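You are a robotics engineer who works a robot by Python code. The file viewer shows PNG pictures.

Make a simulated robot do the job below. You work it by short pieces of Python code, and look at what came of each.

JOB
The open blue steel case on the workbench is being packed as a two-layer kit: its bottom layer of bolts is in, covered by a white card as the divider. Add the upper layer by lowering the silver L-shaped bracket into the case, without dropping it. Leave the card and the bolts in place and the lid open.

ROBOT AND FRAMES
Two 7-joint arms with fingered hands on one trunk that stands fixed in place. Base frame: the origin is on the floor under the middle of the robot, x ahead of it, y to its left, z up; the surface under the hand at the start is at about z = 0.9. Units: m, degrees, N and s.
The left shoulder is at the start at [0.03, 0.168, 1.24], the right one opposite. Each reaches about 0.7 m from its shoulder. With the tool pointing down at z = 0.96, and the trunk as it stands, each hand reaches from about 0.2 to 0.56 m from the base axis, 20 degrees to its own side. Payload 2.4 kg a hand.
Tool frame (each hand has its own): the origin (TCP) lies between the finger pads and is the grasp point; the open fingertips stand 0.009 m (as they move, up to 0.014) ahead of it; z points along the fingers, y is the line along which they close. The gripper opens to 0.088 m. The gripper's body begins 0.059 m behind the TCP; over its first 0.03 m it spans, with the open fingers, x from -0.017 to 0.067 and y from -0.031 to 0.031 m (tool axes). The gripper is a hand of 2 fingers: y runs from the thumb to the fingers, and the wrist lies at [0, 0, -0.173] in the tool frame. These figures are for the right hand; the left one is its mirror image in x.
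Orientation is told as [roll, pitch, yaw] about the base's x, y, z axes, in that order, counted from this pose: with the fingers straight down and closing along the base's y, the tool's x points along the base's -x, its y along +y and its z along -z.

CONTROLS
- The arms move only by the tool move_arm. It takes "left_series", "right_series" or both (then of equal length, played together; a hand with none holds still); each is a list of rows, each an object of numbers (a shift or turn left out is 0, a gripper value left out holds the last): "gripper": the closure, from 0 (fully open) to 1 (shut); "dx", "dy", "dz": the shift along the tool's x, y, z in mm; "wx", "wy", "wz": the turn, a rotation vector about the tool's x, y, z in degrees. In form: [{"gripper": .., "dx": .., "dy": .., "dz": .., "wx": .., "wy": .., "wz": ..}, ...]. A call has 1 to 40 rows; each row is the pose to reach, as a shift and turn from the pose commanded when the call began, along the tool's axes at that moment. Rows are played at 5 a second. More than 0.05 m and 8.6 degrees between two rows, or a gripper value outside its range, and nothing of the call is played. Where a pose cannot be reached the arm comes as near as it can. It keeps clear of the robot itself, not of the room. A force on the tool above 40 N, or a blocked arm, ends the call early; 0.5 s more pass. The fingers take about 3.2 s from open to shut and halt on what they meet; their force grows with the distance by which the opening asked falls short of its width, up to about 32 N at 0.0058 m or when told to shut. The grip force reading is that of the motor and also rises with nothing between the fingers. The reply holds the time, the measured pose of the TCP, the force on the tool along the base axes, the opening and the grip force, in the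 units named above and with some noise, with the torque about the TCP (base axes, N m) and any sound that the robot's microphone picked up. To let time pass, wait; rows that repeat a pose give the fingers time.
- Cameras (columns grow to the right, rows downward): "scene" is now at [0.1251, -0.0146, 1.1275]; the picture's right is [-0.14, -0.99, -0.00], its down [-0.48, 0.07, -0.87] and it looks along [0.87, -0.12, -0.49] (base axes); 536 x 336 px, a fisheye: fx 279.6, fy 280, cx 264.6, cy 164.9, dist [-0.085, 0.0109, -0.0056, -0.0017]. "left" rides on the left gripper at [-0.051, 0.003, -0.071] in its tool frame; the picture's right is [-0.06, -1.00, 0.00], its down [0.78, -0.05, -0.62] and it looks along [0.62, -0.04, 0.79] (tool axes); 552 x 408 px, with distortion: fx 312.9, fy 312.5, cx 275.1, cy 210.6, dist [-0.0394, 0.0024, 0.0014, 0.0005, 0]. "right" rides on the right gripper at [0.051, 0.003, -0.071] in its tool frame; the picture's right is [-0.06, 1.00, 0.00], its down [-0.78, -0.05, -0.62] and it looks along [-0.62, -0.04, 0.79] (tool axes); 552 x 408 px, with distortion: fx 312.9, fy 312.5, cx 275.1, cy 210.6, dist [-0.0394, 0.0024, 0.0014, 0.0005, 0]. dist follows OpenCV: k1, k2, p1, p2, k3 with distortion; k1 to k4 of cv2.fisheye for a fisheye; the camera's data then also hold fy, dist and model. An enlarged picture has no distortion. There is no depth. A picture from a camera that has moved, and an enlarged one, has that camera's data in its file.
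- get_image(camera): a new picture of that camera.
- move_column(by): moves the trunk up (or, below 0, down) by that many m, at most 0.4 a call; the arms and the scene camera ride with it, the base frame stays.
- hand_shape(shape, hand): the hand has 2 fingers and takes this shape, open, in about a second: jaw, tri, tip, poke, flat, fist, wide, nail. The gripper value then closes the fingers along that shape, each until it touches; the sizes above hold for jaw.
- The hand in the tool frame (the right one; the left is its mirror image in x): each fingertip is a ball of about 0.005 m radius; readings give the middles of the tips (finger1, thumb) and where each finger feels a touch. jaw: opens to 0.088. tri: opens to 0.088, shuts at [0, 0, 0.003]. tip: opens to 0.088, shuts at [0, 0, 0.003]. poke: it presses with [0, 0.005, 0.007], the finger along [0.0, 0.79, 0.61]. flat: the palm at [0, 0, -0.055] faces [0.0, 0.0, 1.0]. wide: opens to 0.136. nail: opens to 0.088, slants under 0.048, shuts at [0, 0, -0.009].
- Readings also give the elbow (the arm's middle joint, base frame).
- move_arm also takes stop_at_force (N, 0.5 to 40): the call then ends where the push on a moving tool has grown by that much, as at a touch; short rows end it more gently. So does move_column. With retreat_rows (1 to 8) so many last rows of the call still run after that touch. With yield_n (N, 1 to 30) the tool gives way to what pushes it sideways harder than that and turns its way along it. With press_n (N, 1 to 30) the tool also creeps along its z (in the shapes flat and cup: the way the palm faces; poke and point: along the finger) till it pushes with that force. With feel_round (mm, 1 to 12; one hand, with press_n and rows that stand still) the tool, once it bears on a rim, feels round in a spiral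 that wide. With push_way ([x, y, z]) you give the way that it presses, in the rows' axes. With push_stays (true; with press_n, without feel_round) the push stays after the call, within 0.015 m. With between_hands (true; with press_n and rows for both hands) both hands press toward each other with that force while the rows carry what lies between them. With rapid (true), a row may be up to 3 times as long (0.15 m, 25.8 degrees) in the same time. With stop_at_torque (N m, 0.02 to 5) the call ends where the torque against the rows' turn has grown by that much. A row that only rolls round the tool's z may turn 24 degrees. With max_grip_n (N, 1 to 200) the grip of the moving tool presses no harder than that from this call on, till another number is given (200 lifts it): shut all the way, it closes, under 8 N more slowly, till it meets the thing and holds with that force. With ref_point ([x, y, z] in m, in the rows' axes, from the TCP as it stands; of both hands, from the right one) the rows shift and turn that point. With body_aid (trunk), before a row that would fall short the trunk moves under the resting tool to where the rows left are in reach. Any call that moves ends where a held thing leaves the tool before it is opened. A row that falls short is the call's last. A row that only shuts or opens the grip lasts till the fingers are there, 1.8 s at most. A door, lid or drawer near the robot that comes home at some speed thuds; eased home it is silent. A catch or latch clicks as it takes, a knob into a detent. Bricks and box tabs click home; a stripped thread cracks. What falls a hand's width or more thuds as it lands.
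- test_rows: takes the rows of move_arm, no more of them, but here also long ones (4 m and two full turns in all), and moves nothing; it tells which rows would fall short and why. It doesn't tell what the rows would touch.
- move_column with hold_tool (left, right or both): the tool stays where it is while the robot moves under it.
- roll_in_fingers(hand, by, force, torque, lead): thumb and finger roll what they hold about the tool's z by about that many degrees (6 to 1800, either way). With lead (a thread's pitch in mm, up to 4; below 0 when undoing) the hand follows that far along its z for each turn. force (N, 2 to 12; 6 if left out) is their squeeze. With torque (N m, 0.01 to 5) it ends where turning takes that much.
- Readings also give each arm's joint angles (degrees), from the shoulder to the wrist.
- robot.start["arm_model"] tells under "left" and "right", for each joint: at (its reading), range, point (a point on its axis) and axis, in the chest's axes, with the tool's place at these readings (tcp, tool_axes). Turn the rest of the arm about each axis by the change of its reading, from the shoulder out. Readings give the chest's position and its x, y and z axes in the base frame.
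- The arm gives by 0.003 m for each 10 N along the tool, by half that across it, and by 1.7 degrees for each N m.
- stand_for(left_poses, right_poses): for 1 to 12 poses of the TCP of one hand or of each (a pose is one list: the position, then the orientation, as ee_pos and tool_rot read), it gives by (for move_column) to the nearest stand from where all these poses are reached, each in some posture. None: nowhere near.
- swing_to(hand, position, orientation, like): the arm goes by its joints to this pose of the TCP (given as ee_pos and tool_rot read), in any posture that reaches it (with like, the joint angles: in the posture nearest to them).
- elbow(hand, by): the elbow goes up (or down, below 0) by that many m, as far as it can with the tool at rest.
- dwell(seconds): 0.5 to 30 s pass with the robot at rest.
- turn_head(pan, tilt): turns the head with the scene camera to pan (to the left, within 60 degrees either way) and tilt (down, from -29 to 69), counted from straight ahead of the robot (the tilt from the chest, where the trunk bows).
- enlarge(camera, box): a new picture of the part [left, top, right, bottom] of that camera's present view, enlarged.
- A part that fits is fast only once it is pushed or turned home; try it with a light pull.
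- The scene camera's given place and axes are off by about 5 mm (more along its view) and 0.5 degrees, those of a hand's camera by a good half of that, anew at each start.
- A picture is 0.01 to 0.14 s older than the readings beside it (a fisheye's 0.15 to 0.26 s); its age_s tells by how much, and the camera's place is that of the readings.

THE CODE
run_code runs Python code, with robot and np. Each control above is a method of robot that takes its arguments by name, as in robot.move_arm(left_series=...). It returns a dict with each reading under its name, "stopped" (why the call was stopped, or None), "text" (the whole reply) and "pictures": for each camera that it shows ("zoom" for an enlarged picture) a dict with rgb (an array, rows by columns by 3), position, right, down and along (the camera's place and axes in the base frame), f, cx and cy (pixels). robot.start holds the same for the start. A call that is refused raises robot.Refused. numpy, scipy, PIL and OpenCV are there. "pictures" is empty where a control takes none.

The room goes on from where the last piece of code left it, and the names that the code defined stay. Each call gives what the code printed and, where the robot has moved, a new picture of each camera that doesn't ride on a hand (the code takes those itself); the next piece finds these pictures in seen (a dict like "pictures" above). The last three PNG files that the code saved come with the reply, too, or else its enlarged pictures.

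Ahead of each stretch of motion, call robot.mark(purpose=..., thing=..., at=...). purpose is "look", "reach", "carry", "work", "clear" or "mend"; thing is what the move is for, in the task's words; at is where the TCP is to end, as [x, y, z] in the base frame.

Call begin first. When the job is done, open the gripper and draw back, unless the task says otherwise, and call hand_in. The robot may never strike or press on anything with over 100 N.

Request:
begin()

```text
The code runs in /workdir/runs/start0.
time_s: 0.0
left_ee_pos: [0.357, -0.0316, 1.2115]
left_tool_rot: [0.0, 0.0, 0.0]
left_wrist_force: [0.1, 0.9, -0.4]
left_ft_torque: [0.02, -0.04, 0.01]
left_opening: 0.088
left_gripper_force: 0.1
left_shape: jaw
left_fingertips: [[-0.0006, 0.0491, 0.0033], [-0.0001, -0.0499, 0.0033]]
left_joint angles: [100.1, 10.9, -68.9, 90.4, -81.6, 112.3, -7.4]
left_elbow: [0.2946, 0.1927, 1.2874]
right_ee_pos: [0.3218, -0.29, 1.1686]
right_tool_rot: [0.0, 0.1, 0.0]
right_wrist_force: [0.0, 0.6, 0.3]
right_ft_torque: [0.01, -0.01, -0.01]
right_opening: 0.088
right_gripper_force: 0.0
right_shape: jaw
right_fingertips: [[0.0003, 0.0481, 0.0042], [0.0, -0.0495, 0.0031]]
right_joint angles: [79.3, 72.5, -51.7, 114.6, -82.4, 115.1, 132.4]
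right_elbow: [0.1326, -0.4187, 1.234]
trunk travel left (down, up): [-0.469, 0.381]
chest position: [0.0137, -0.0025, 1.2398]
chest axes: [[0.9991, -0.0002, -0.0417], [0.0002, 1.0, 0.0014], [0.0417, -0.0014, 0.9991]]
head pan, tilt: [-8.0, 28.9]
at 0 s; pictures: scene
```

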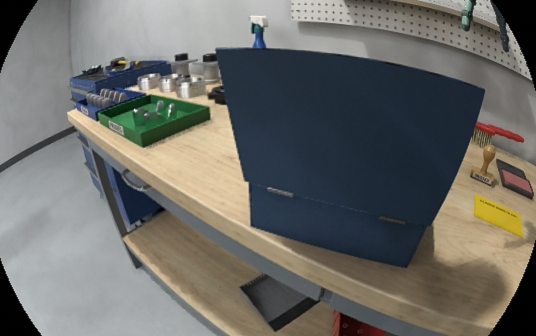

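```python
from PIL import Image
import cv2
print(robot.start.keys())
print(robot.start['arm_model'])
def save(p,name,scale=1):
    im=Image.fromarray(p['rgb'])
    if scale!=1: im=im.resize((int(im.width*scale),int(im.height*scale)),Image.LANCZOS)
    im.save(name)
P={}
for c in ['scene','left','right']:
    r=robot.get_image(camera=c)
    p=r['pictures'][c]; P[c]=p
    print(c,{k:v for k,v in p.items() if k!='rgb'})
    save(p,c+'0.png',2)
```

```text
dict_keys(['stopped', 'text', 'time_s', 'left_ee_pos', 'left_tool_rot', 'left_wrist_force', 'left_ft_torque', 'left_opening', 'left_gripper_force', 'left_shape', 'left_fingertips', 'left_joint angles', 'left_elbow', 'right_ee_pos', 'right_tool_rot', 'right_wrist_force', 'right_ft_torque', 'right_opening', 'right_gripper_force', 'right_shape', 'right_fingertips', 'right_joint angles', 'right_elbow', 'trunk travel left (down, up)', 'chest position', 'chest axes', 'head pan, tilt', 'pictures', 'arm_model'])
{'left': {'at': [100.06, 10.89, -68.87, 90.39, -81.64, 112.31, -7.42], 'range': [[-66.0, 170.0], [-23.0, 147.0], [-147.0, 147.0], [2.0, 144.0], [-164.0, 164.0], [-115.0, 115.0], [-172.0, 172.0]], 'point': [[0.016, 0.1055, 0.0001], [0.016, 0.1696, 0.0], [0.0943, 0.1849, 0.0142], [0.2803, 0.1956, 0.0578], [0.315, 0.1274, 0.0936], [0.3325, -0.0282, 0.1591], [0.3349, -0.0283, 0.1042]], 'axis': [[-0.0001, -1.0, 0.0014], [-0.1779, 0.0014, 0.984], [-0.9663, -0.1891, -0.1744], [0.2329, -0.3553, -0.9053], [-0.1027, 0.9167, -0.3862], [0.9906, 0.1293, 0.0435], [-0.0441, 0.0019, 0.999]], 'slides': [False, False, False, False, False, False, False], 'tcp': [0.3401, -0.0285, -0.0138], 'tool_axes': [[-0.999, -0.0002, -0.0441], [-0.0001, 1.0, -0.0019], [0.0441, -0.0019, -0.999]]}, 'right': {'at': [79.31, 72.52, -51.69, 114.6, -82.44, 115.12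, 132.44], 'range': [[-66.0, 170.0], [-23.0, 147.0], [-147.0, 147.0], [2.0, 144.0], [-164.0, 164.0], [-115.0, 115.0], [-172.0, 172.0]], 'point': [[0.0159, -0.102, 0.0004], [0.0159, -0.166, 0.0005], [0.0399, -0.2434, -0.0038], [0.1191, -0.4175, -0.0009], [0.188, -0.3897, 0.0392], [0.2982, -0.2858, 0.116], [0.3006, -0.286, 0.061]], 'axis': [[-0.0001, -1.0, 0.0014], [-0.1823, -0.0014, -0.9832], [0.2953, -0.9539, -0.0534], [-0.4383, -0.1849, 0.8796], [0.6489, 0.6121, 0.452], [-0.6742, 0.7379, -0.0312], [0.0439, -0.0022, -0.999]], 'slides': [False, False, False, False, False, False, False], 'tcp': [0.3058, -0.2862, -0.057], 'tool_axes': [[-0.999, -0.0002, -0.0439], [-0.0001, 1.0, -0.0022], [0.0439, -0.0022, -0.999]]}}
scene {'position': array([ 0.1251, -0.0146,  1.1275]), 'right': array([-0.1386, -0.9904, -0.001 ]), 'down': array([-0.4819,  0.0683, -0.8736]), 'along': array([ 0.8652, -0.1206, -0.4867]), 'f': 279.6, 'cx': 264.6, 'cy': 164.9, 'fy': 280.0, 'dist': array([-0.085 ,  0.0109, -0.0056, -0.0017]), 'model': 'fisheye', 'age_s': 0.21}
left {'position': array([ 0.4078, -0.0302,  1.282 ]), 'right': array([ 0.0621, -0.9981, -0.0018]), 'down': array([-0.7822, -0.0498,  0.621 ]), 'along': array([-0.6199, -0.0371, -0.7838]), 'f': 312.9, 'cx': 275.1, 'cy': 210.6, 'fy': 312.5, 'dist': array([-0.0394,  0.0024,  0.0014,  0.0005,  0.    ]), 'model': 'radial', 'age_s': 0.047}
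right {'position': array([ 0.2696, -0.2846,  1.2401]), 'right': array([0.0607, 0.9982, 0.0016]), 'down': array([ 0.7845, -0.0486,  0.6182]), 'along': array([ 0.6171, -0.0363, -0.786 ]), 'f': 312.9, 'cx': 275.1, 'cy': 210.6, 'fy': 312.5, 'dist': array([-0.0394,  0.0024,  0.0014,  0.0005,  0.    ]), 'model': 'radial', 'age_s': 0.046}
at 0 s; pictures: scene0.png, left0.png, right0.png
```

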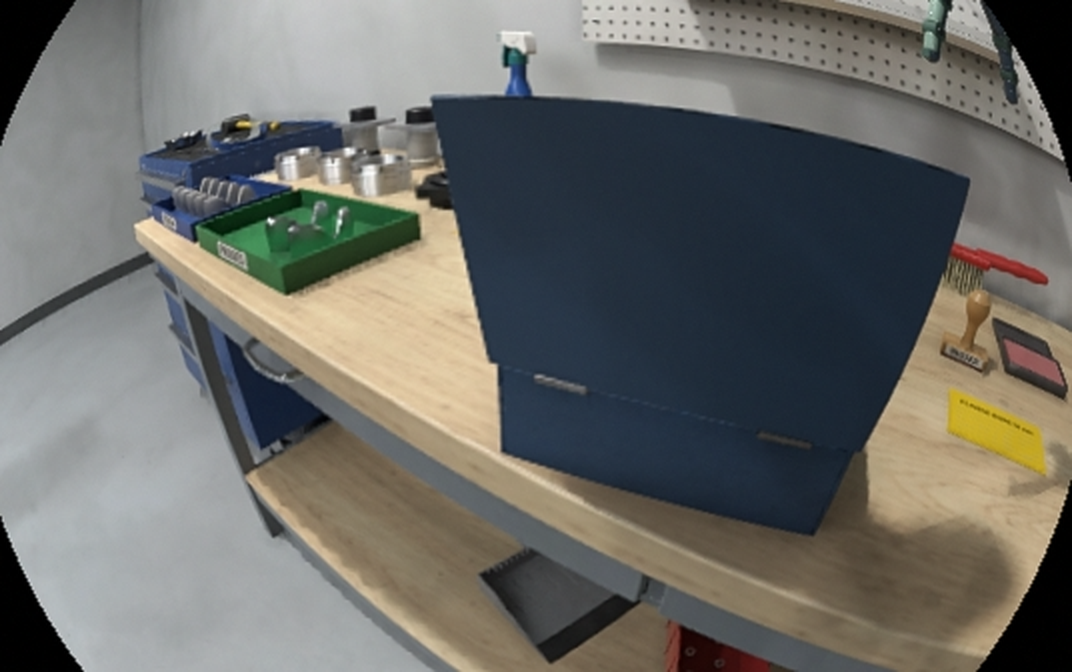

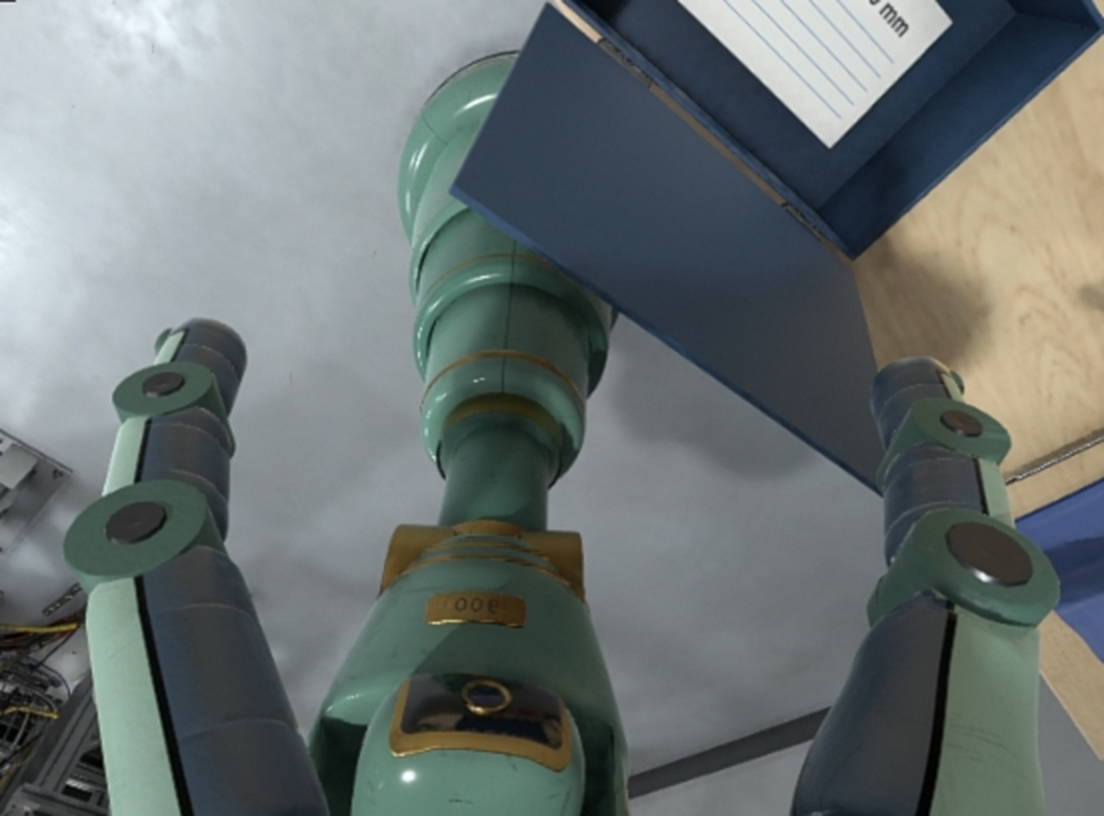

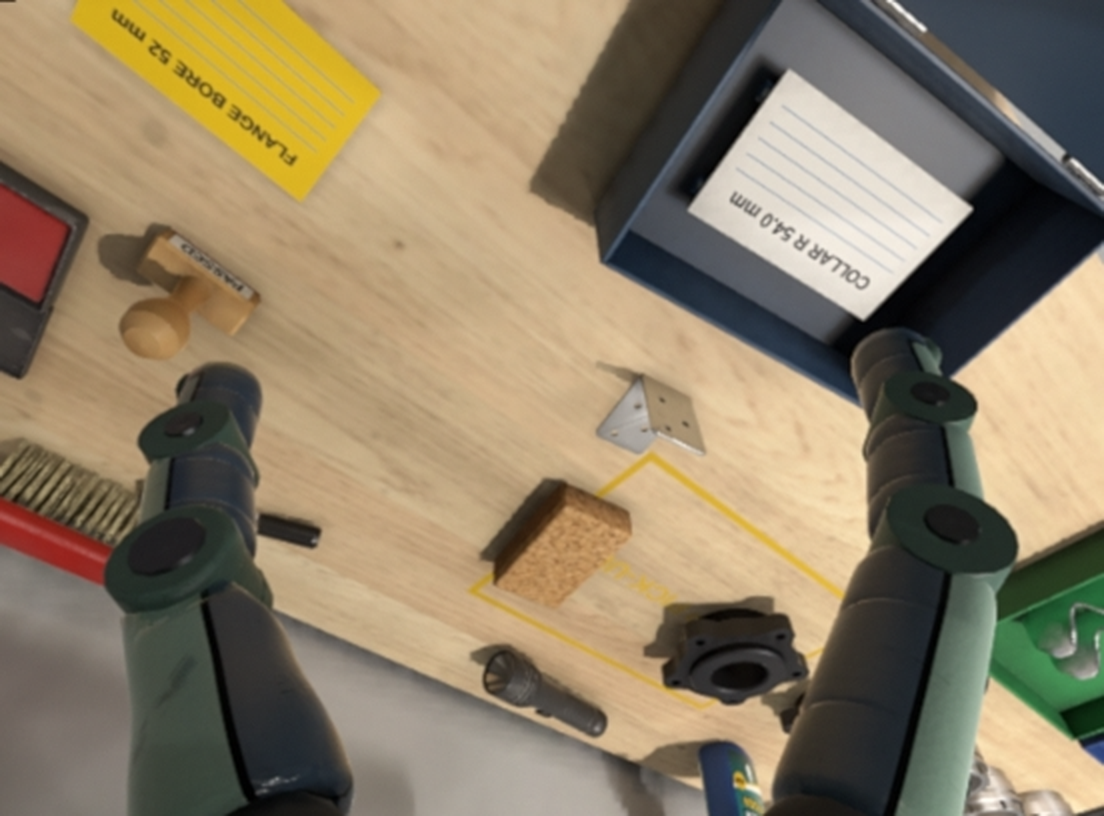

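```python
r=robot.enlarge(camera='right',box=[285,172,365,242]); Zb=r['pictures']['zoom']; print({k:v for k,v in Zb.items() if k!='rgb'},Zb['rgb'].shape); save(Zb,'zb.png',2)
r=robot.enlarge(camera='right',box=[280,0,552,210]); Zc=r['pictures']['zoom']; print({k:v for k,v in Zc.items() if k!='rgb'},Zc['rgb'].shape); save(Zc,'zc.png',2)
r=robot.enlarge(camera='left',box=[210,0,552,260]); Zl=r['pictures']['zoom']; print({k:v for k,v in Zl.items() if k!='rgb'},Zl['rgb'].shape); save(Zl,'zl.png',2)
```

```text
{'position': array([ 0.2696, -0.2846,  1.2401]), 'right': array([0.0607, 0.9982, 0.0016]), 'down': array([ 0.7845, -0.0486,  0.6182]), 'along': array([ 0.6171, -0.0363, -0.786 ]), 'f': 1828.1, 'cx': -16.7, 'cy': 226.6, 'age_s': 0.046} (411, 552, 3)
{'position': array([ 0.2696, -0.2846,  1.2401]), 'right': array([0.0607, 0.9982, 0.0016]), 'down': array([ 0.7845, -0.0486,  0.6182]), 'along': array([ 0.6171, -0.0363, -0.786 ]), 'f': 578.6, 'cx': 1.9, 'cy': 411.8, 'age_s': 0.046} (411, 552, 3)
{'position': array([ 0.4078, -0.0302,  1.282 ]), 'right': array([ 0.0621, -0.9981, -0.0018]), 'down': array([-0.7822, -0.0498,  0.621 ]), 'along': array([-0.6199, -0.0371, -0.7838]), 'f': 470.1, 'cx': 107.0, 'cy': 334.6, 'age_s': 0.047} (411, 552, 3)
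at 0 s; pictures: zb.png, zc.png, zl.png
```

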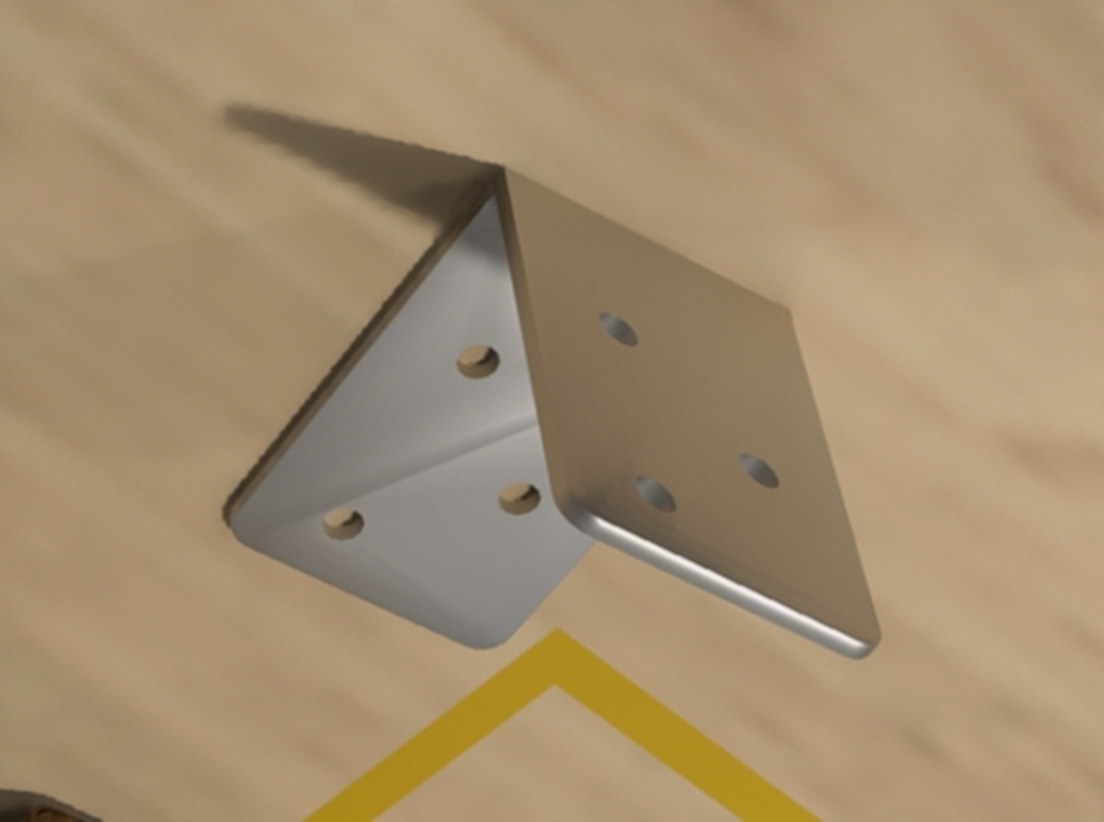

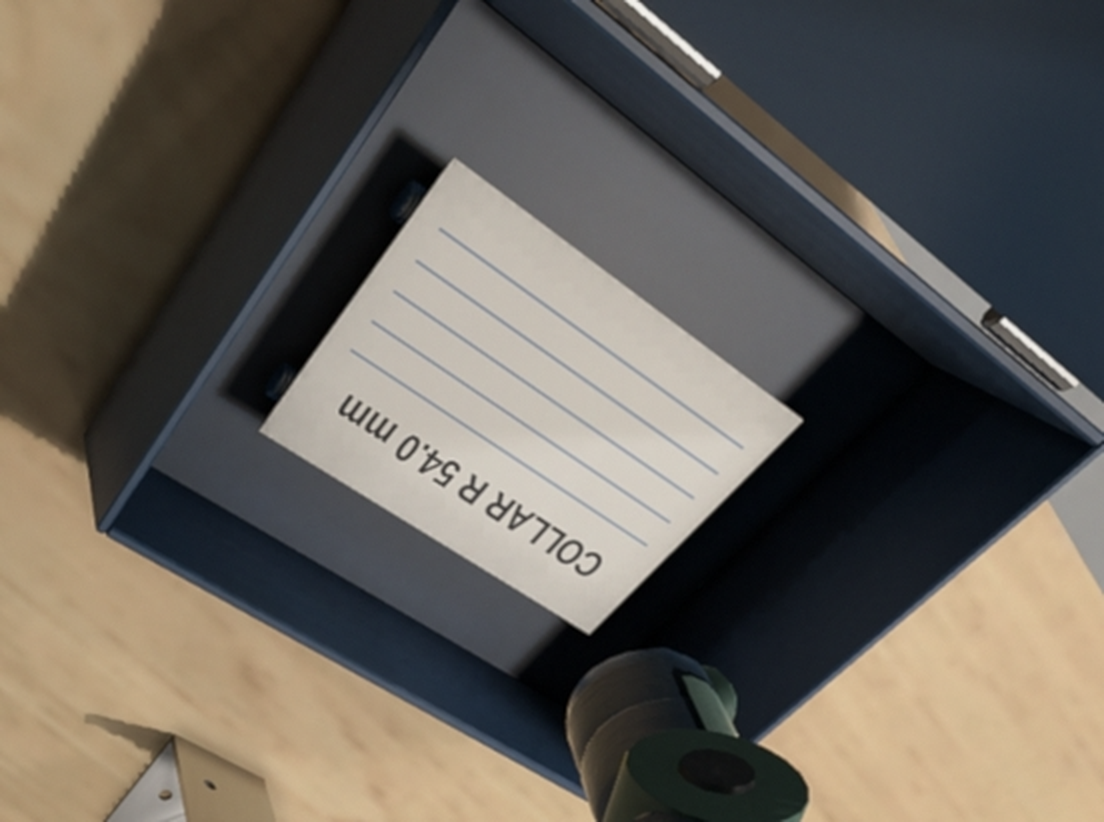

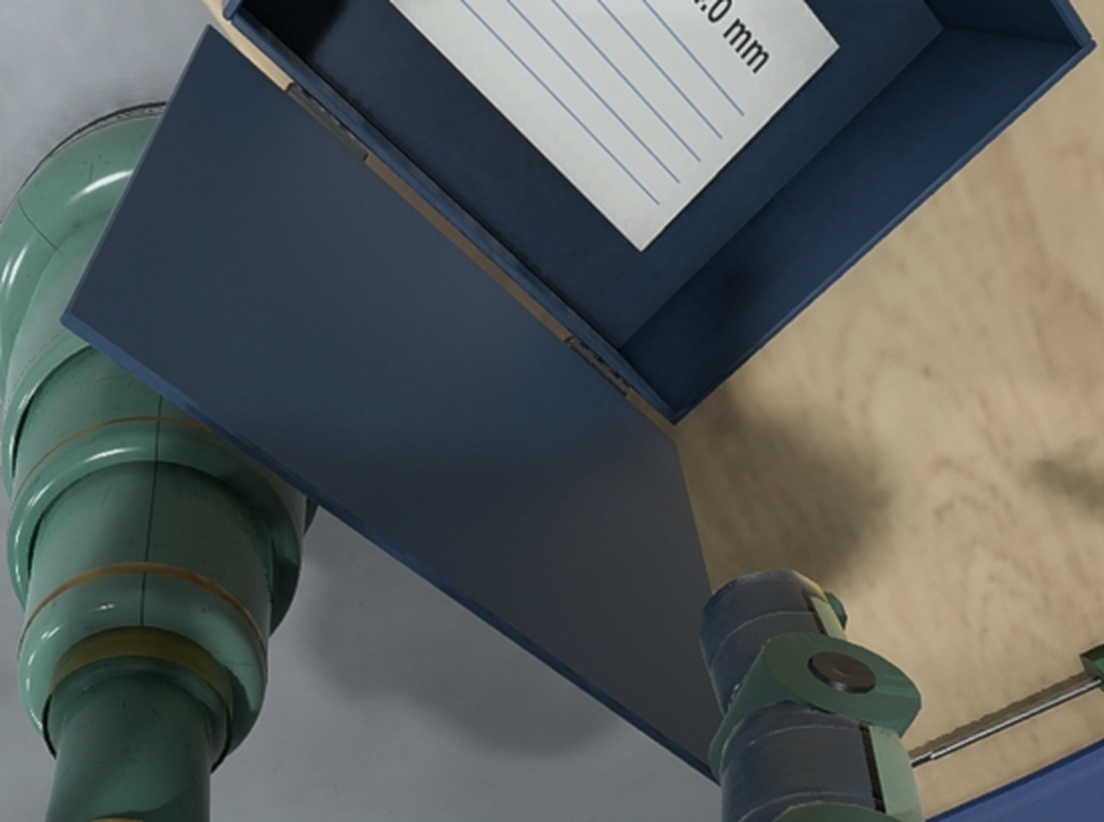

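```python
def ray(p,u,v,s=2):
    u=(u+0.5)/s-0.5; v=(v+0.5)/s-0.5
    fx=p['f']; fy=p.get('fy',fx)
    K=np.array([[fx,0,p['cx']],[0,fy,p['cy']],[0,0,1.]])
    pt=np.array([[[u,v]]],float)
    m=p.get('model')
    if m=='fisheye': x,y=cv2.fisheye.undistortPoints(pt,K,np.array(p['dist'],float))[0,0]
    elif m=='radial': x,y=cv2.undistortPoints(pt,K,np.array(p['dist'],float))[0,0]
    else: x=(u-p['cx'])/fx; y=(v-p['cy'])/fy
    d=x*np.array(p['right'])+y*np.array(p['down'])+np.array(p['along'])
    return np.array(p['position']),d/np.linalg.norm(d)
def onz(p,u,v,z,s=2):
    o,d=ray(p,u,v,s); return o+d*(z-o[2])/d[2]
def tri(*rays):
    A=np.zeros((3,3));b=np.zeros(3)
    for o,d in rays:
        M=np.eye(3)-np.outer(d,d);A+=M;b+=M@o
    x=np.linalg.solve(A,b)
    return x,[float(np.linalg.norm(np.cross(x-o,d))) for o,d in rays]
def proj(p,X,s=2):
    X=np.array(X)-np.array(p['position'])
    c=np.array([X@p['right'],X@p['down'],X@p['along']])
    fx=p['f']; fy=p.get('fy',fx)
    K=np.array([[fx,0,p['cx']],[0,fy,p['cy']],[0,0,1.]])
    m=p.get('model')
    if m=='fisheye': uv=cv2.fisheye.projectPoints(c.reshape(1,1,3),np.zeros(3),np.zeros(3),K,np.array(p['dist'],float))[0][0,0]
    elif m=='radial': uv=cv2.projectPoints(c.reshape(1,1,3),np.zeros(3),np.zeros(3),K,np.array(p['dist'],float))[0][0,0]
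    else: uv=np.array([fx*c[0]/c[2]+p['cx'],fy*c[1]/c[2]+p['cy']])
    return (uv+0.5)*s-0.5
np.set_printoptions(precision=4,suppress=True)
print('card A',tri(ray(Zc,455,158),ray(Zl,641,251)))
print('card D',tri(ray(Zc,260,431),ray(Zl,839,45)))
print('rim far right',tri(ray(Zc,103,531),ray(Zl,1094,44)))
print('rim hinge left',tri(ray(Zc,1102,443),ray(Zl,226,15),ray(P['scene'],498,365)))
print('rim hinge right',tri(ray(Zl,676,423),ray(P['scene'],855,453)))
print('lid top left',tri(ray(Zl,62,320),ray(P['scene'],432,97)))
for z in [0.89,0.9,0.91]:
    print(z,'case bottom', onz(P['scene'],503,452,z),onz(P['scene'],815,534,z), onz(Zc,86,440,z))
    print(' bracket',onz(Zb,503,167,z),onz(Zb,792,312,z),onz(Zb,215,527,z),onz(Zb,490,660,z+.002))
```

```text
card A (array([ 0.3241, -0.1832,  0.931 ]), [0.0036346106398425543, 0.0036346106398425374])
card D (array([ 0.3869, -0.2238,  0.9299]), [0.004187632038475235, 0.0041876320384753194])
rim far right (array([ 0.3938, -0.2691,  0.9727]), [0.004151301367376883, 0.0041513013673769375])
rim hinge left (array([ 0.3856, -0.0318,  0.9642]), [0.004487004969182379, 0.0034908774970336524, 0.0034114753345110137])
rim hinge right (array([ 0.2769, -0.2049,  0.9575]), [0.001171235941366227, 0.0011712359413663506])
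lid top left (array([ 0.3503, -0.0064,  1.1098]), [0.0005223113695635937, 0.0005223113695635515])
0.89 case bottom [ 0.3921 -0.0345  0.89  ] [ 0.2797 -0.2058  0.89  ] [ 0.3971 -0.2668  0.89  ]
 bracket [ 0.5065 -0.2368  0.89  ] [ 0.5292 -0.2021  0.89  ] [ 0.5579 -0.2708  0.89  ] [ 0.5802 -0.2365  0.892 ]
0.9 case bottom [ 0.3808 -0.0337  0.9   ] [ 0.2732 -0.1978  0.9   ] [ 0.3935 -0.2673  0.9   ]
 bracket [ 0.4997 -0.2382  0.9   ] [ 0.5218 -0.2045  0.9   ] [ 0.5497 -0.2712  0.9   ] [ 0.5713 -0.2379  0.902 ]
0.91 case bottom [ 0.3696 -0.0329  0.91  ] [ 0.2666 -0.1897  0.91  ] [ 0.3898 -0.2678  0.91  ]
 bracket [ 0.493  -0.2396  0.91  ] [ 0.5144 -0.2068  0.91  ] [ 0.5414 -0.2716  0.91  ] [ 0.5624 -0.2393  0.912 ]
at 0 s; pictures: none, as the robot has not moved
```

```python
a=onz(Zb,503,167,.9); b=onz(Zb,792,312,.9)
ub=(b-a)/np.linalg.norm(b-a); vb=np.array([ub[1],-ub[0],0]); print(ub,vb,np.degrees(np.arctan2(ub[1],ub[0])))
def onplane(p,u,v,p0,n,s=2):
    o,d=ray(p,u,v,s); return o+d*((p0-o)@n)/(d@n)
for uv in [(590,512),(865,643),(880,630),(567,490)]:
    X=onplane(Zb,*uv,a,vb); print(uv,X,(X-a)@ub)
for z in [0.915,0.92,0.93]:
    C=np.array([onz(Zc,*uv,z) for uv in [(455,158),(803,420),(591,634),(260,431)]])
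    print(z,C.mean(0),[round(float(np.linalg.norm(C[i]-C[(i+1)%4])),4) for i in range(4)], np.degrees(np.arctan2(*(C[1]-C[0])[1::-1])))
# rim height above the bottom corner
c0=onz(Zc,86,440,.9); print(tri(ray(Zc,100,531),(c0,np.array([0,0,1.]))))
print('lid top right', onz(P['scene'],968,180,1.108), onplane(P['scene'],968,180,np.array([0.277,-0.205,0.96]),np.array([.545,.838,0])))
r=robot.enlarge(camera='right',box=[325,20,415,120]); Z1=r['pictures']['zoom']
im=(255*(Z1['rgb']/255.)**0.5).astype(np.uint8); Image.fromarray(im).resize((1104,822),Image.LANCZOS).save('z1.png')
print(robot.stand_for(right_poses=[[0.512,-0.222,0.94,0,0,56.7],[0.512,-0.222,1.04,0,0,56.7],[0.375,-0.14,1.04,0,0,56.7],[0.375,-0.14,0.96,0,0,56.7]]))
```

```text
[0.5477 0.8367 0.    ] [ 0.8367 -0.5477  0.    ] 56.792876416902324
(590, 512) [ 0.5008 -0.2366  0.9598] 0.001964383406205629
(865, 643) [ 0.5195 -0.2079  0.9601] 0.036171800347692094
(880, 630) [ 0.5211 -0.2056  0.9564] 0.039004562592836856
(567, 490) [ 0.4994 -0.2386  0.9578] -0.0005030924313431484
0.915 [ 0.3916 -0.1429  0.915 ] [0.1303, 0.0778, 0.1308, 0.0778] 56.88616355360661
0.92 [ 0.3898 -0.1451  0.92  ] [0.1283, 0.0766, 0.1288, 0.0766] 56.8861635536066
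0.93 [ 0.386  -0.1495  0.93  ] [0.1243, 0.0742, 0.1248, 0.0742] 56.886163553606615
(array([ 0.3935, -0.2674,  0.9643]), [6.444213061640984e-05, 6.444213061631744e-05])
lid top right [ 0.2477 -0.1913  1.108 ] [ 0.2409 -0.1815  1.1091]
{'stopped': None, 'text': 'by: -0.1', 'by': -0.1, 'pictures': {}}
at 0 s; pictures: scene, z1.png
```

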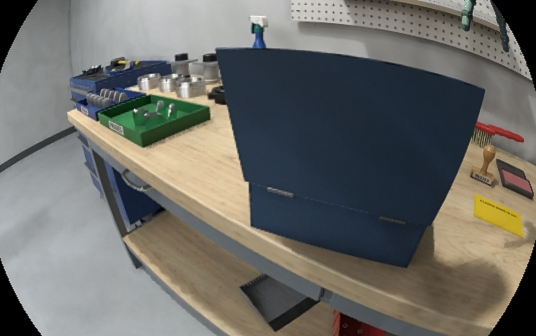

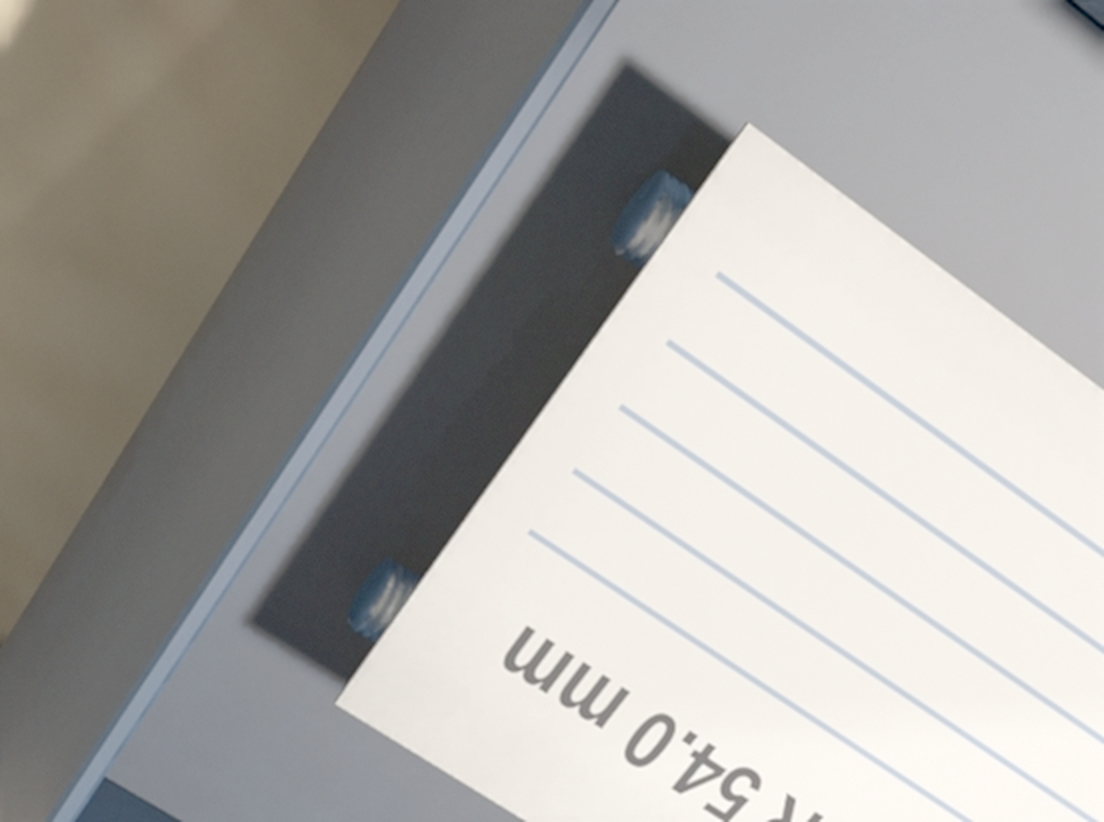

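```python
from scipy.spatial.transform import Rotation as Ro, Slerp
R0=np.diag([-1.,1,-1])
def Rof(rpy): return Ro.from_euler('xyz',rpy,degrees=True).as_matrix()@R0
def rpyof(R): return Ro.from_matrix(R@R0.T).as_euler('xyz',degrees=True)
def row(p0,Ra,p,Rb,g=None):
    d=Ra.T@(np.array(p)-p0)*1000; w=Ro.from_matrix(Ra.T@Rb).as_rotvec(degrees=True)
    r=dict(dx=d[0],dy=d[1],dz=d[2],wx=w[0],wy=w[1],wz=w[2]); r={k:float(v) for k,v in r.items()}
    if g is not None: r['gripper']=float(g)
    return r
p0=np.array(robot.start['right_ee_pos']); Ra=Rof(robot.start['right_tool_rot'])
Rg=Rof([0,0,56.8])
for name,pts in dict(a=[[0.512,-0.222,1.02],[0.512,-0.222,0.945]],b=[[0.512,-0.222,0.98],[0.512,-0.222,0.945],[0.505,-0.218,1.035],[0.37,-0.135,1.035],[0.37,-0.135,0.965]]).items():
    r=robot.test_rows(right_series=[row(p0,Ra,p,Rg) for p in pts]); print(r['text']); print(r)
for pose in [[0.512,-0.222,0.945,0,0,56.7],[0.512,-0.222,1.04,0,0,56.7],[0.375,-0.14,1.04,0,0,56.7],[0.375,-0.14,0.96,0,0,56.7]]:
    print(pose,robot.stand_for(right_poses=[pose])['text'])
```

```text
every row is in reach
right fingertips at the last pose, as now bent (base frame): [[0.469, -0.194, 0.942], [0.551, -0.247, 0.943]]
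{'stopped': None, 'text': 'every row is in reach\nright fingertips at the last pose, as now bent (base frame): [[0.469, -0.194, 0.942], [0.551, -0.247, 0.943]]', 'every row is in reach': '', 'right fingertips at the last pose, as now bent (base frame)': [[0.469, -0.194, 0.942], [0.551, -0.247, 0.943]], 'pictures': {}}
every row is in reach
right fingertips at the last pose, as now bent (base frame): [[0.327, -0.107, 0.962], [0.409, -0.16, 0.963]]
{'stopped': None, 'text': 'every row is in reach\nright fingertips at the last pose, as now bent (base frame): [[0.327, -0.107, 0.962], [0.409, -0.16, 0.963]]', 'every row is in reach': '', 'right fingertips at the last pose, as now bent (base frame)': [[0.327, -0.107, 0.962], [0.409, -0.16, 0.963]], 'pictures': {}}
[0.512, -0.222, 0.945, 0, 0, 56.7] by: -0.2
[0.512, -0.222, 1.04, 0, 0, 56.7] by: -0.1
[0.375, -0.14, 1.04, 0, 0, 56.7] by: 0.0
[0.375, -0.14, 0.96, 0, 0, 56.7] by: 0.0
at 0 s; pictures: scene
```

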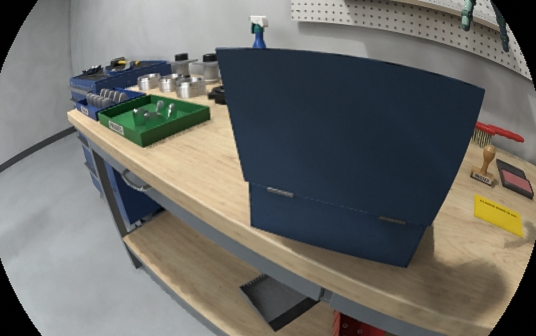

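```python
AM=robot.start['arm_model']
def fk(side,q,rd=robot.start):
    m=AM[side]; pts=[np.array(p) for p in m['point']]+[np.array(m['tcp'])]; ax=[np.array(a)/np.linalg.norm(a) for a in m['axis']]
    T=np.array(m['tool_axes']).T
    for i in range(7):
        R=Ro.from_rotvec(ax[i]*np.radians(q[i]-m['at'][i])).as_matrix()
        for j in range(i+1,8): pts[j]=pts[i]+R@(pts[j]-pts[i])
        for j in range(i+1,7): ax[j]=R@ax[j]
        T=R@T
    C=np.array(rd['chest axes']).T; c=np.array(rd['chest position'])
    return np.array([c+C@p for p in pts]),C@T,np.array([C@a for a in ax])
q0=np.array(robot.start['right_joint angles'])
pts,T,ax=fk('right',q0); print(pts,T)
ptsL,TL,_=fk('left',robot.start['left_joint angles']); print(ptsL)
```

```text
[[ 0.0296 -0.1045  1.2394]
 [ 0.0296 -0.1685  1.2394]
 [ 0.0534 -0.2459  1.234 ]
 [ 0.1327 -0.42    1.2333]
 [ 0.2032 -0.3922  1.2705]
 [ 0.3165 -0.2884  1.3428]
 [ 0.3166 -0.2885  1.2877]
 [ 0.3168 -0.2885  1.1696]] [[-0.9999 -0.0013  0.0017]
 [-0.0013  1.     -0.0001]
 [-0.0017 -0.0001 -0.9999]]
[[ 0.0297  0.103   1.2394]
 [ 0.0297  0.1671  1.2394]
 [ 0.1085  0.1824  1.2504]
 [ 0.2962  0.193   1.2863]
 [ 0.3323  0.1247  1.3205]
 [ 0.3524 -0.031   1.3849]
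 [ 0.3526 -0.031   1.33  ]
 [ 0.3528 -0.031   1.2119]]
at 0 s; pictures: none, as the robot has not moved
```

```python
for y in [-0.135,-0.125,-0.115,-0.105,-0.09,-0.07,-0.04]:
  for z in [1.03,1.05]:
    pts=[[0.512,-0.222,1.03],[0.373,y,z]]
    r=robot.test_rows(right_series=[row(p0,Ra,p,Rg) for p in pts]); print(y,z,r['text'].split('\nright fingertips')[0])
```

```text
-0.135 1.03 every row is in reach
-0.135 1.05 every row is in reach
-0.125 1.03 every row is in reach
-0.125 1.05 every row is in reach
-0.115 1.03 right hand would fall short: row 2 (row 2: the arm would meet the other arm; short by 0.008 m and 0.0 degrees; the last pose is in reach with the trunk moved by 0.05 m; with body_aid the robot looks for a place from which the rows are in reach)
-0.115 1.05 right hand would fall short: row 2 (row 2: the arm would meet the other arm; short by 0.008 m and 0.0 degrees; the last pose is in reach with the trunk moved by -0.05 m; with body_aid the robot looks for a place from which the rows are in reach)
-0.105 1.03 right hand would fall short: row 2 (row 2: the arm would meet the other arm; short by 0.017 m and 0.0 degrees; the last pose is in reach with the trunk moved by 0.05 m; with body_aid the robot looks for a place from which the rows are in reach)
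-0.105 1.05 right hand would fall short: row 2 (row 2: the arm would meet the other arm; short by 0.017 m and 0.0 degrees; the last pose is in reach with the trunk moved by 0.05 m; with body_aid the robot looks for a place from which the rows are in reach)
-0.09 1.03 right hand would fall short: row 2 (row 2: the arm would meet the other arm; short by 0.027 m and 0.0 degrees; the last pose is in reach with the trunk moved by 0.05 m; with body_aid the robot looks for a place from which the rows are in reach)
-0.09 1.05 right hand would fall short: row 2 (row 2: the arm would meet the other arm; short by 0.027 m and 0.0 degrees; the last pose is in reach with the trunk moved by 0.05 m; with body_aid the robot looks for a place from which the rows are in reach)
-0.07 1.03 right hand would fall short: row 2 (row 2: the arm would meet the other arm; short by 0.039 m and 0.0 degrees; the last pose is in reach with the trunk moved by 0.05 m; with body_aid the robot looks for a place from which the rows are in reach)
-0.07 1.05 right hand would fall short: row 2 (row 2: the arm would meet the other arm; short by 0.039 m and 0.0 degrees; the last pose is in reach with the trunk moved by 0.05 m; with body_aid the robot looks for a place from which the rows are in reach)
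-0.04 1.03 right hand would fall short: row 2 (row 2: the arm would meet the other arm; short by 0.053 m and 0.0 degrees; the last pose is in reach with the trunk moved by 0.05 m; with body_aid the robot looks for a place from which the rows are in reach)
-0.04 1.05 right hand would fall short: row 2 (row 2: the arm would meet the other arm; short by 0.053 m and 0.0 degrees; the last pose is in reach with the trunk moved by 0.05 m; with body_aid the robot looks for a place from which the rows are in reach)
at 0 s; pictures: scene
```

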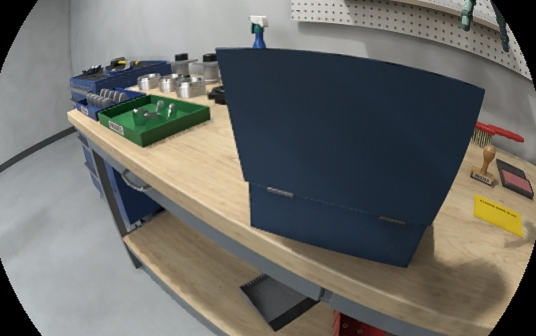

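```python
def ease(t): return t*t*(3-2*t)
def bez(ps,t):
    ps=[np.array(p,float) for p in ps]
    while len(ps)>1: ps=[(1-t)*ps[i]+t*ps[i+1] for i in range(len(ps)-1)]
    return ps[0]
cmd_p=p0.copy(); cmd_R=Ra.copy()
def plan(ctrl,Rb,n,g=None):
    sl=Slerp([0,1],Ro.from_matrix([cmd_R,Rb]))
    return [row(cmd_p,cmd_R,bez([cmd_p]+ctrl,ease((i+1)/n)),sl(ease((i+1)/n)).as_matrix(),g) for i in range(n)]
tgt=np.array([0.505,-0.2245,1.075])
rows=plan([[0.47,-0.237,1.135],tgt],Rg,12,0.62)
print(robot.test_rows(right_series=rows)['text'])
robot.mark(purpose='reach',thing='silver L-shaped bracket',at=[0.512,-0.222,0.943])
r=robot.move_arm(right_series=rows); print(r['text']); rd=r
if not r['stopped']: cmd_p=tgt.copy(); cmd_R=Rg.copy()
R1=robot.get_image(camera='right')['pictures']['right']; save(R1,'r1.png',2)
print(proj(R1,a),proj(R1,b),proj(R1,a+[0,0,.06]),proj(R1,b+[0,0,.06]))
```

```text
every row is in reach
right fingertips at the last pose, as now bent (base frame): [[0.462, -0.196, 1.072], [0.544, -0.25, 1.073]]
time_s: 3.5
left_ee_pos: [0.3566, -0.0315, 1.2118]
left_tool_rot: [0.0, 0.1, 0.0]
left_wrist_force: [0.1, 0.4, 0.7]
left_ft_torque: [-0.03, 0.02, -0.03]
left_opening: 0.088
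left_gripper_force: 0.1
left_shape: jaw
left_fingertips: [[-0.0006, 0.0491, 0.0033], [-0.0001, -0.0499, 0.0033]]
left_joint angles: [100.2, 10.7, -68.8, 90.5, -81.4, 112.4, -7.1]
left_elbow: [0.2968, 0.1928, 1.2887]
right_ee_pos: [0.5038, -0.2222, 1.075]
right_tool_rot: [0.2, 0.1, 56.6]
right_wrist_force: [-0.1, -0.5, 0.5]
right_ft_torque: [0.01, 0.01, 0.0]
right_opening: 0.033
right_gripper_force: 0.1
right_shape: jaw
right_fingertips: [[-0.0001, 0.0216, 0.003], [0.0, -0.0216, 0.0033]]
right_joint angles: [87.4, 36.3, -77.8, 63.1, -97.7, 96.5, 59.3]
right_elbow: [0.2631, -0.3074, 1.2266]
right joints allow a turn about the tool's z of: [110.0, -230.0]
trunk travel left (down, up): [-0.469, 0.381]
chest position: [0.0153, -0.0006, 1.2407]
chest axes: [[0.9991, 0.0, -0.0426], [0.0, 1.0, 0.0009], [0.0426, -0.0009, 0.9991]]
head pan, tilt: [-8.0, 28.9]
[524.8895  64.5914] [534.2595 179.7904] [518.1218  99.1502] [530.6535 238.9392]
at 3 s; pictures: scene, r1.png
```

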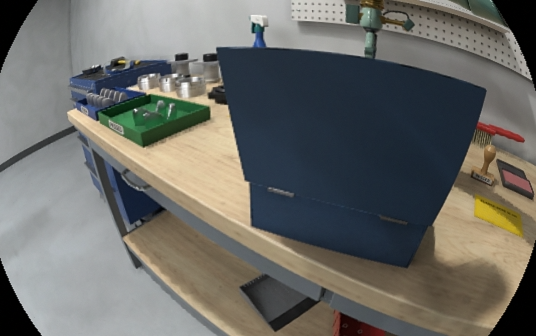

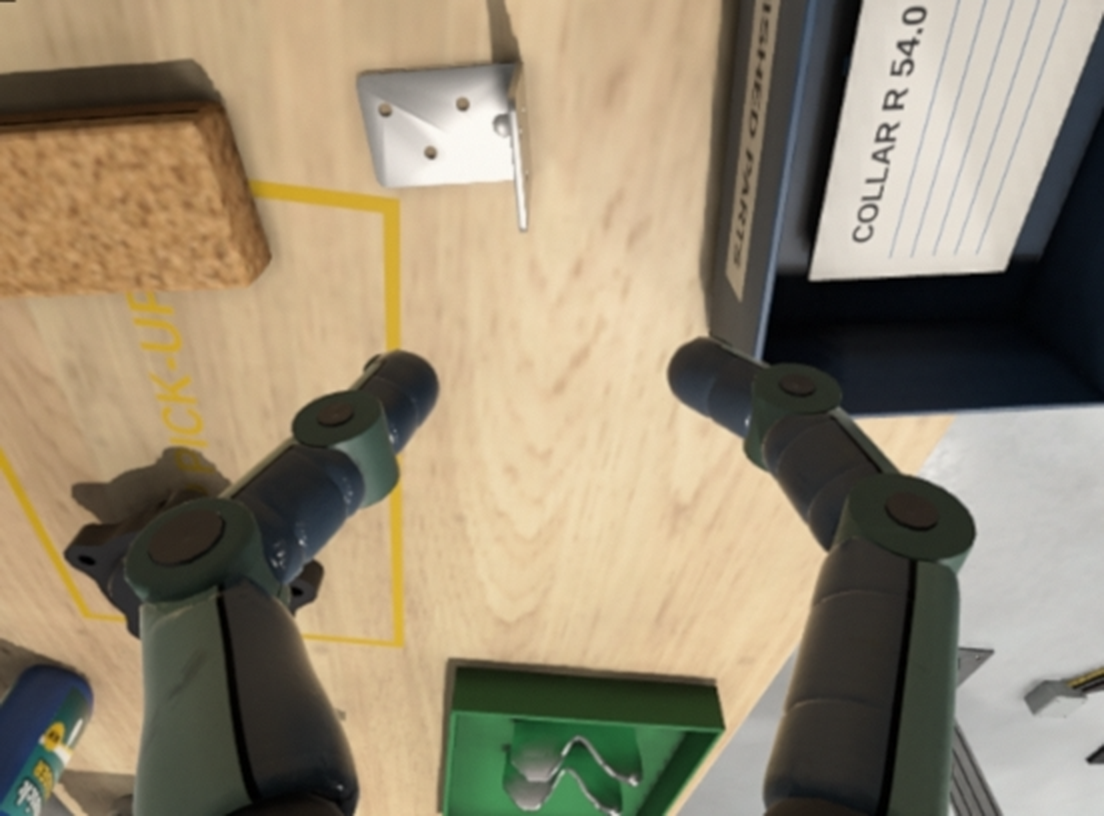

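```python
Zb2=robot.enlarge(camera='right',box=[160,20,290,125])['pictures']['zoom']; save(Zb2,'zb2.png',2)
Zc2=robot.enlarge(camera='right',box=[340,0,552,220])['pictures']['zoom']; save(Zc2,'zc2.png',2)
Zf=robot.enlarge(camera='right',box=[160,130,400,260])['pictures']['zoom']; save(Zf,'zf.png',2)
Rm=Rof(rd['right_tool_rot']); pm=np.array(rd['right_ee_pos'])
for t in rd['right_fingertips']: print(proj(Zf,pm+Rm@np.array(t)), proj(R1,pm+Rm@np.array(t)))
print({k:v for k,v in Zf.items() if k!='rgb'})
```

```text
[832.967  348.6124] [683.391  362.6855]
[161.8156 380.1214] [389.7637 376.5272]
{'position': array([ 0.4716, -0.2613,  1.1485]), 'right': array([-0.7981,  0.6025,  0.0024]), 'down': array([0.4744, 0.6261, 0.6189]), 'along': array([ 0.3713,  0.495 , -0.7855]), 'f': 713.2, 'cx': 264.7, 'cy': 241.6, 'age_s': 0.038}
at 3 s; pictures: zb2.png, zc2.png, zf.png
```

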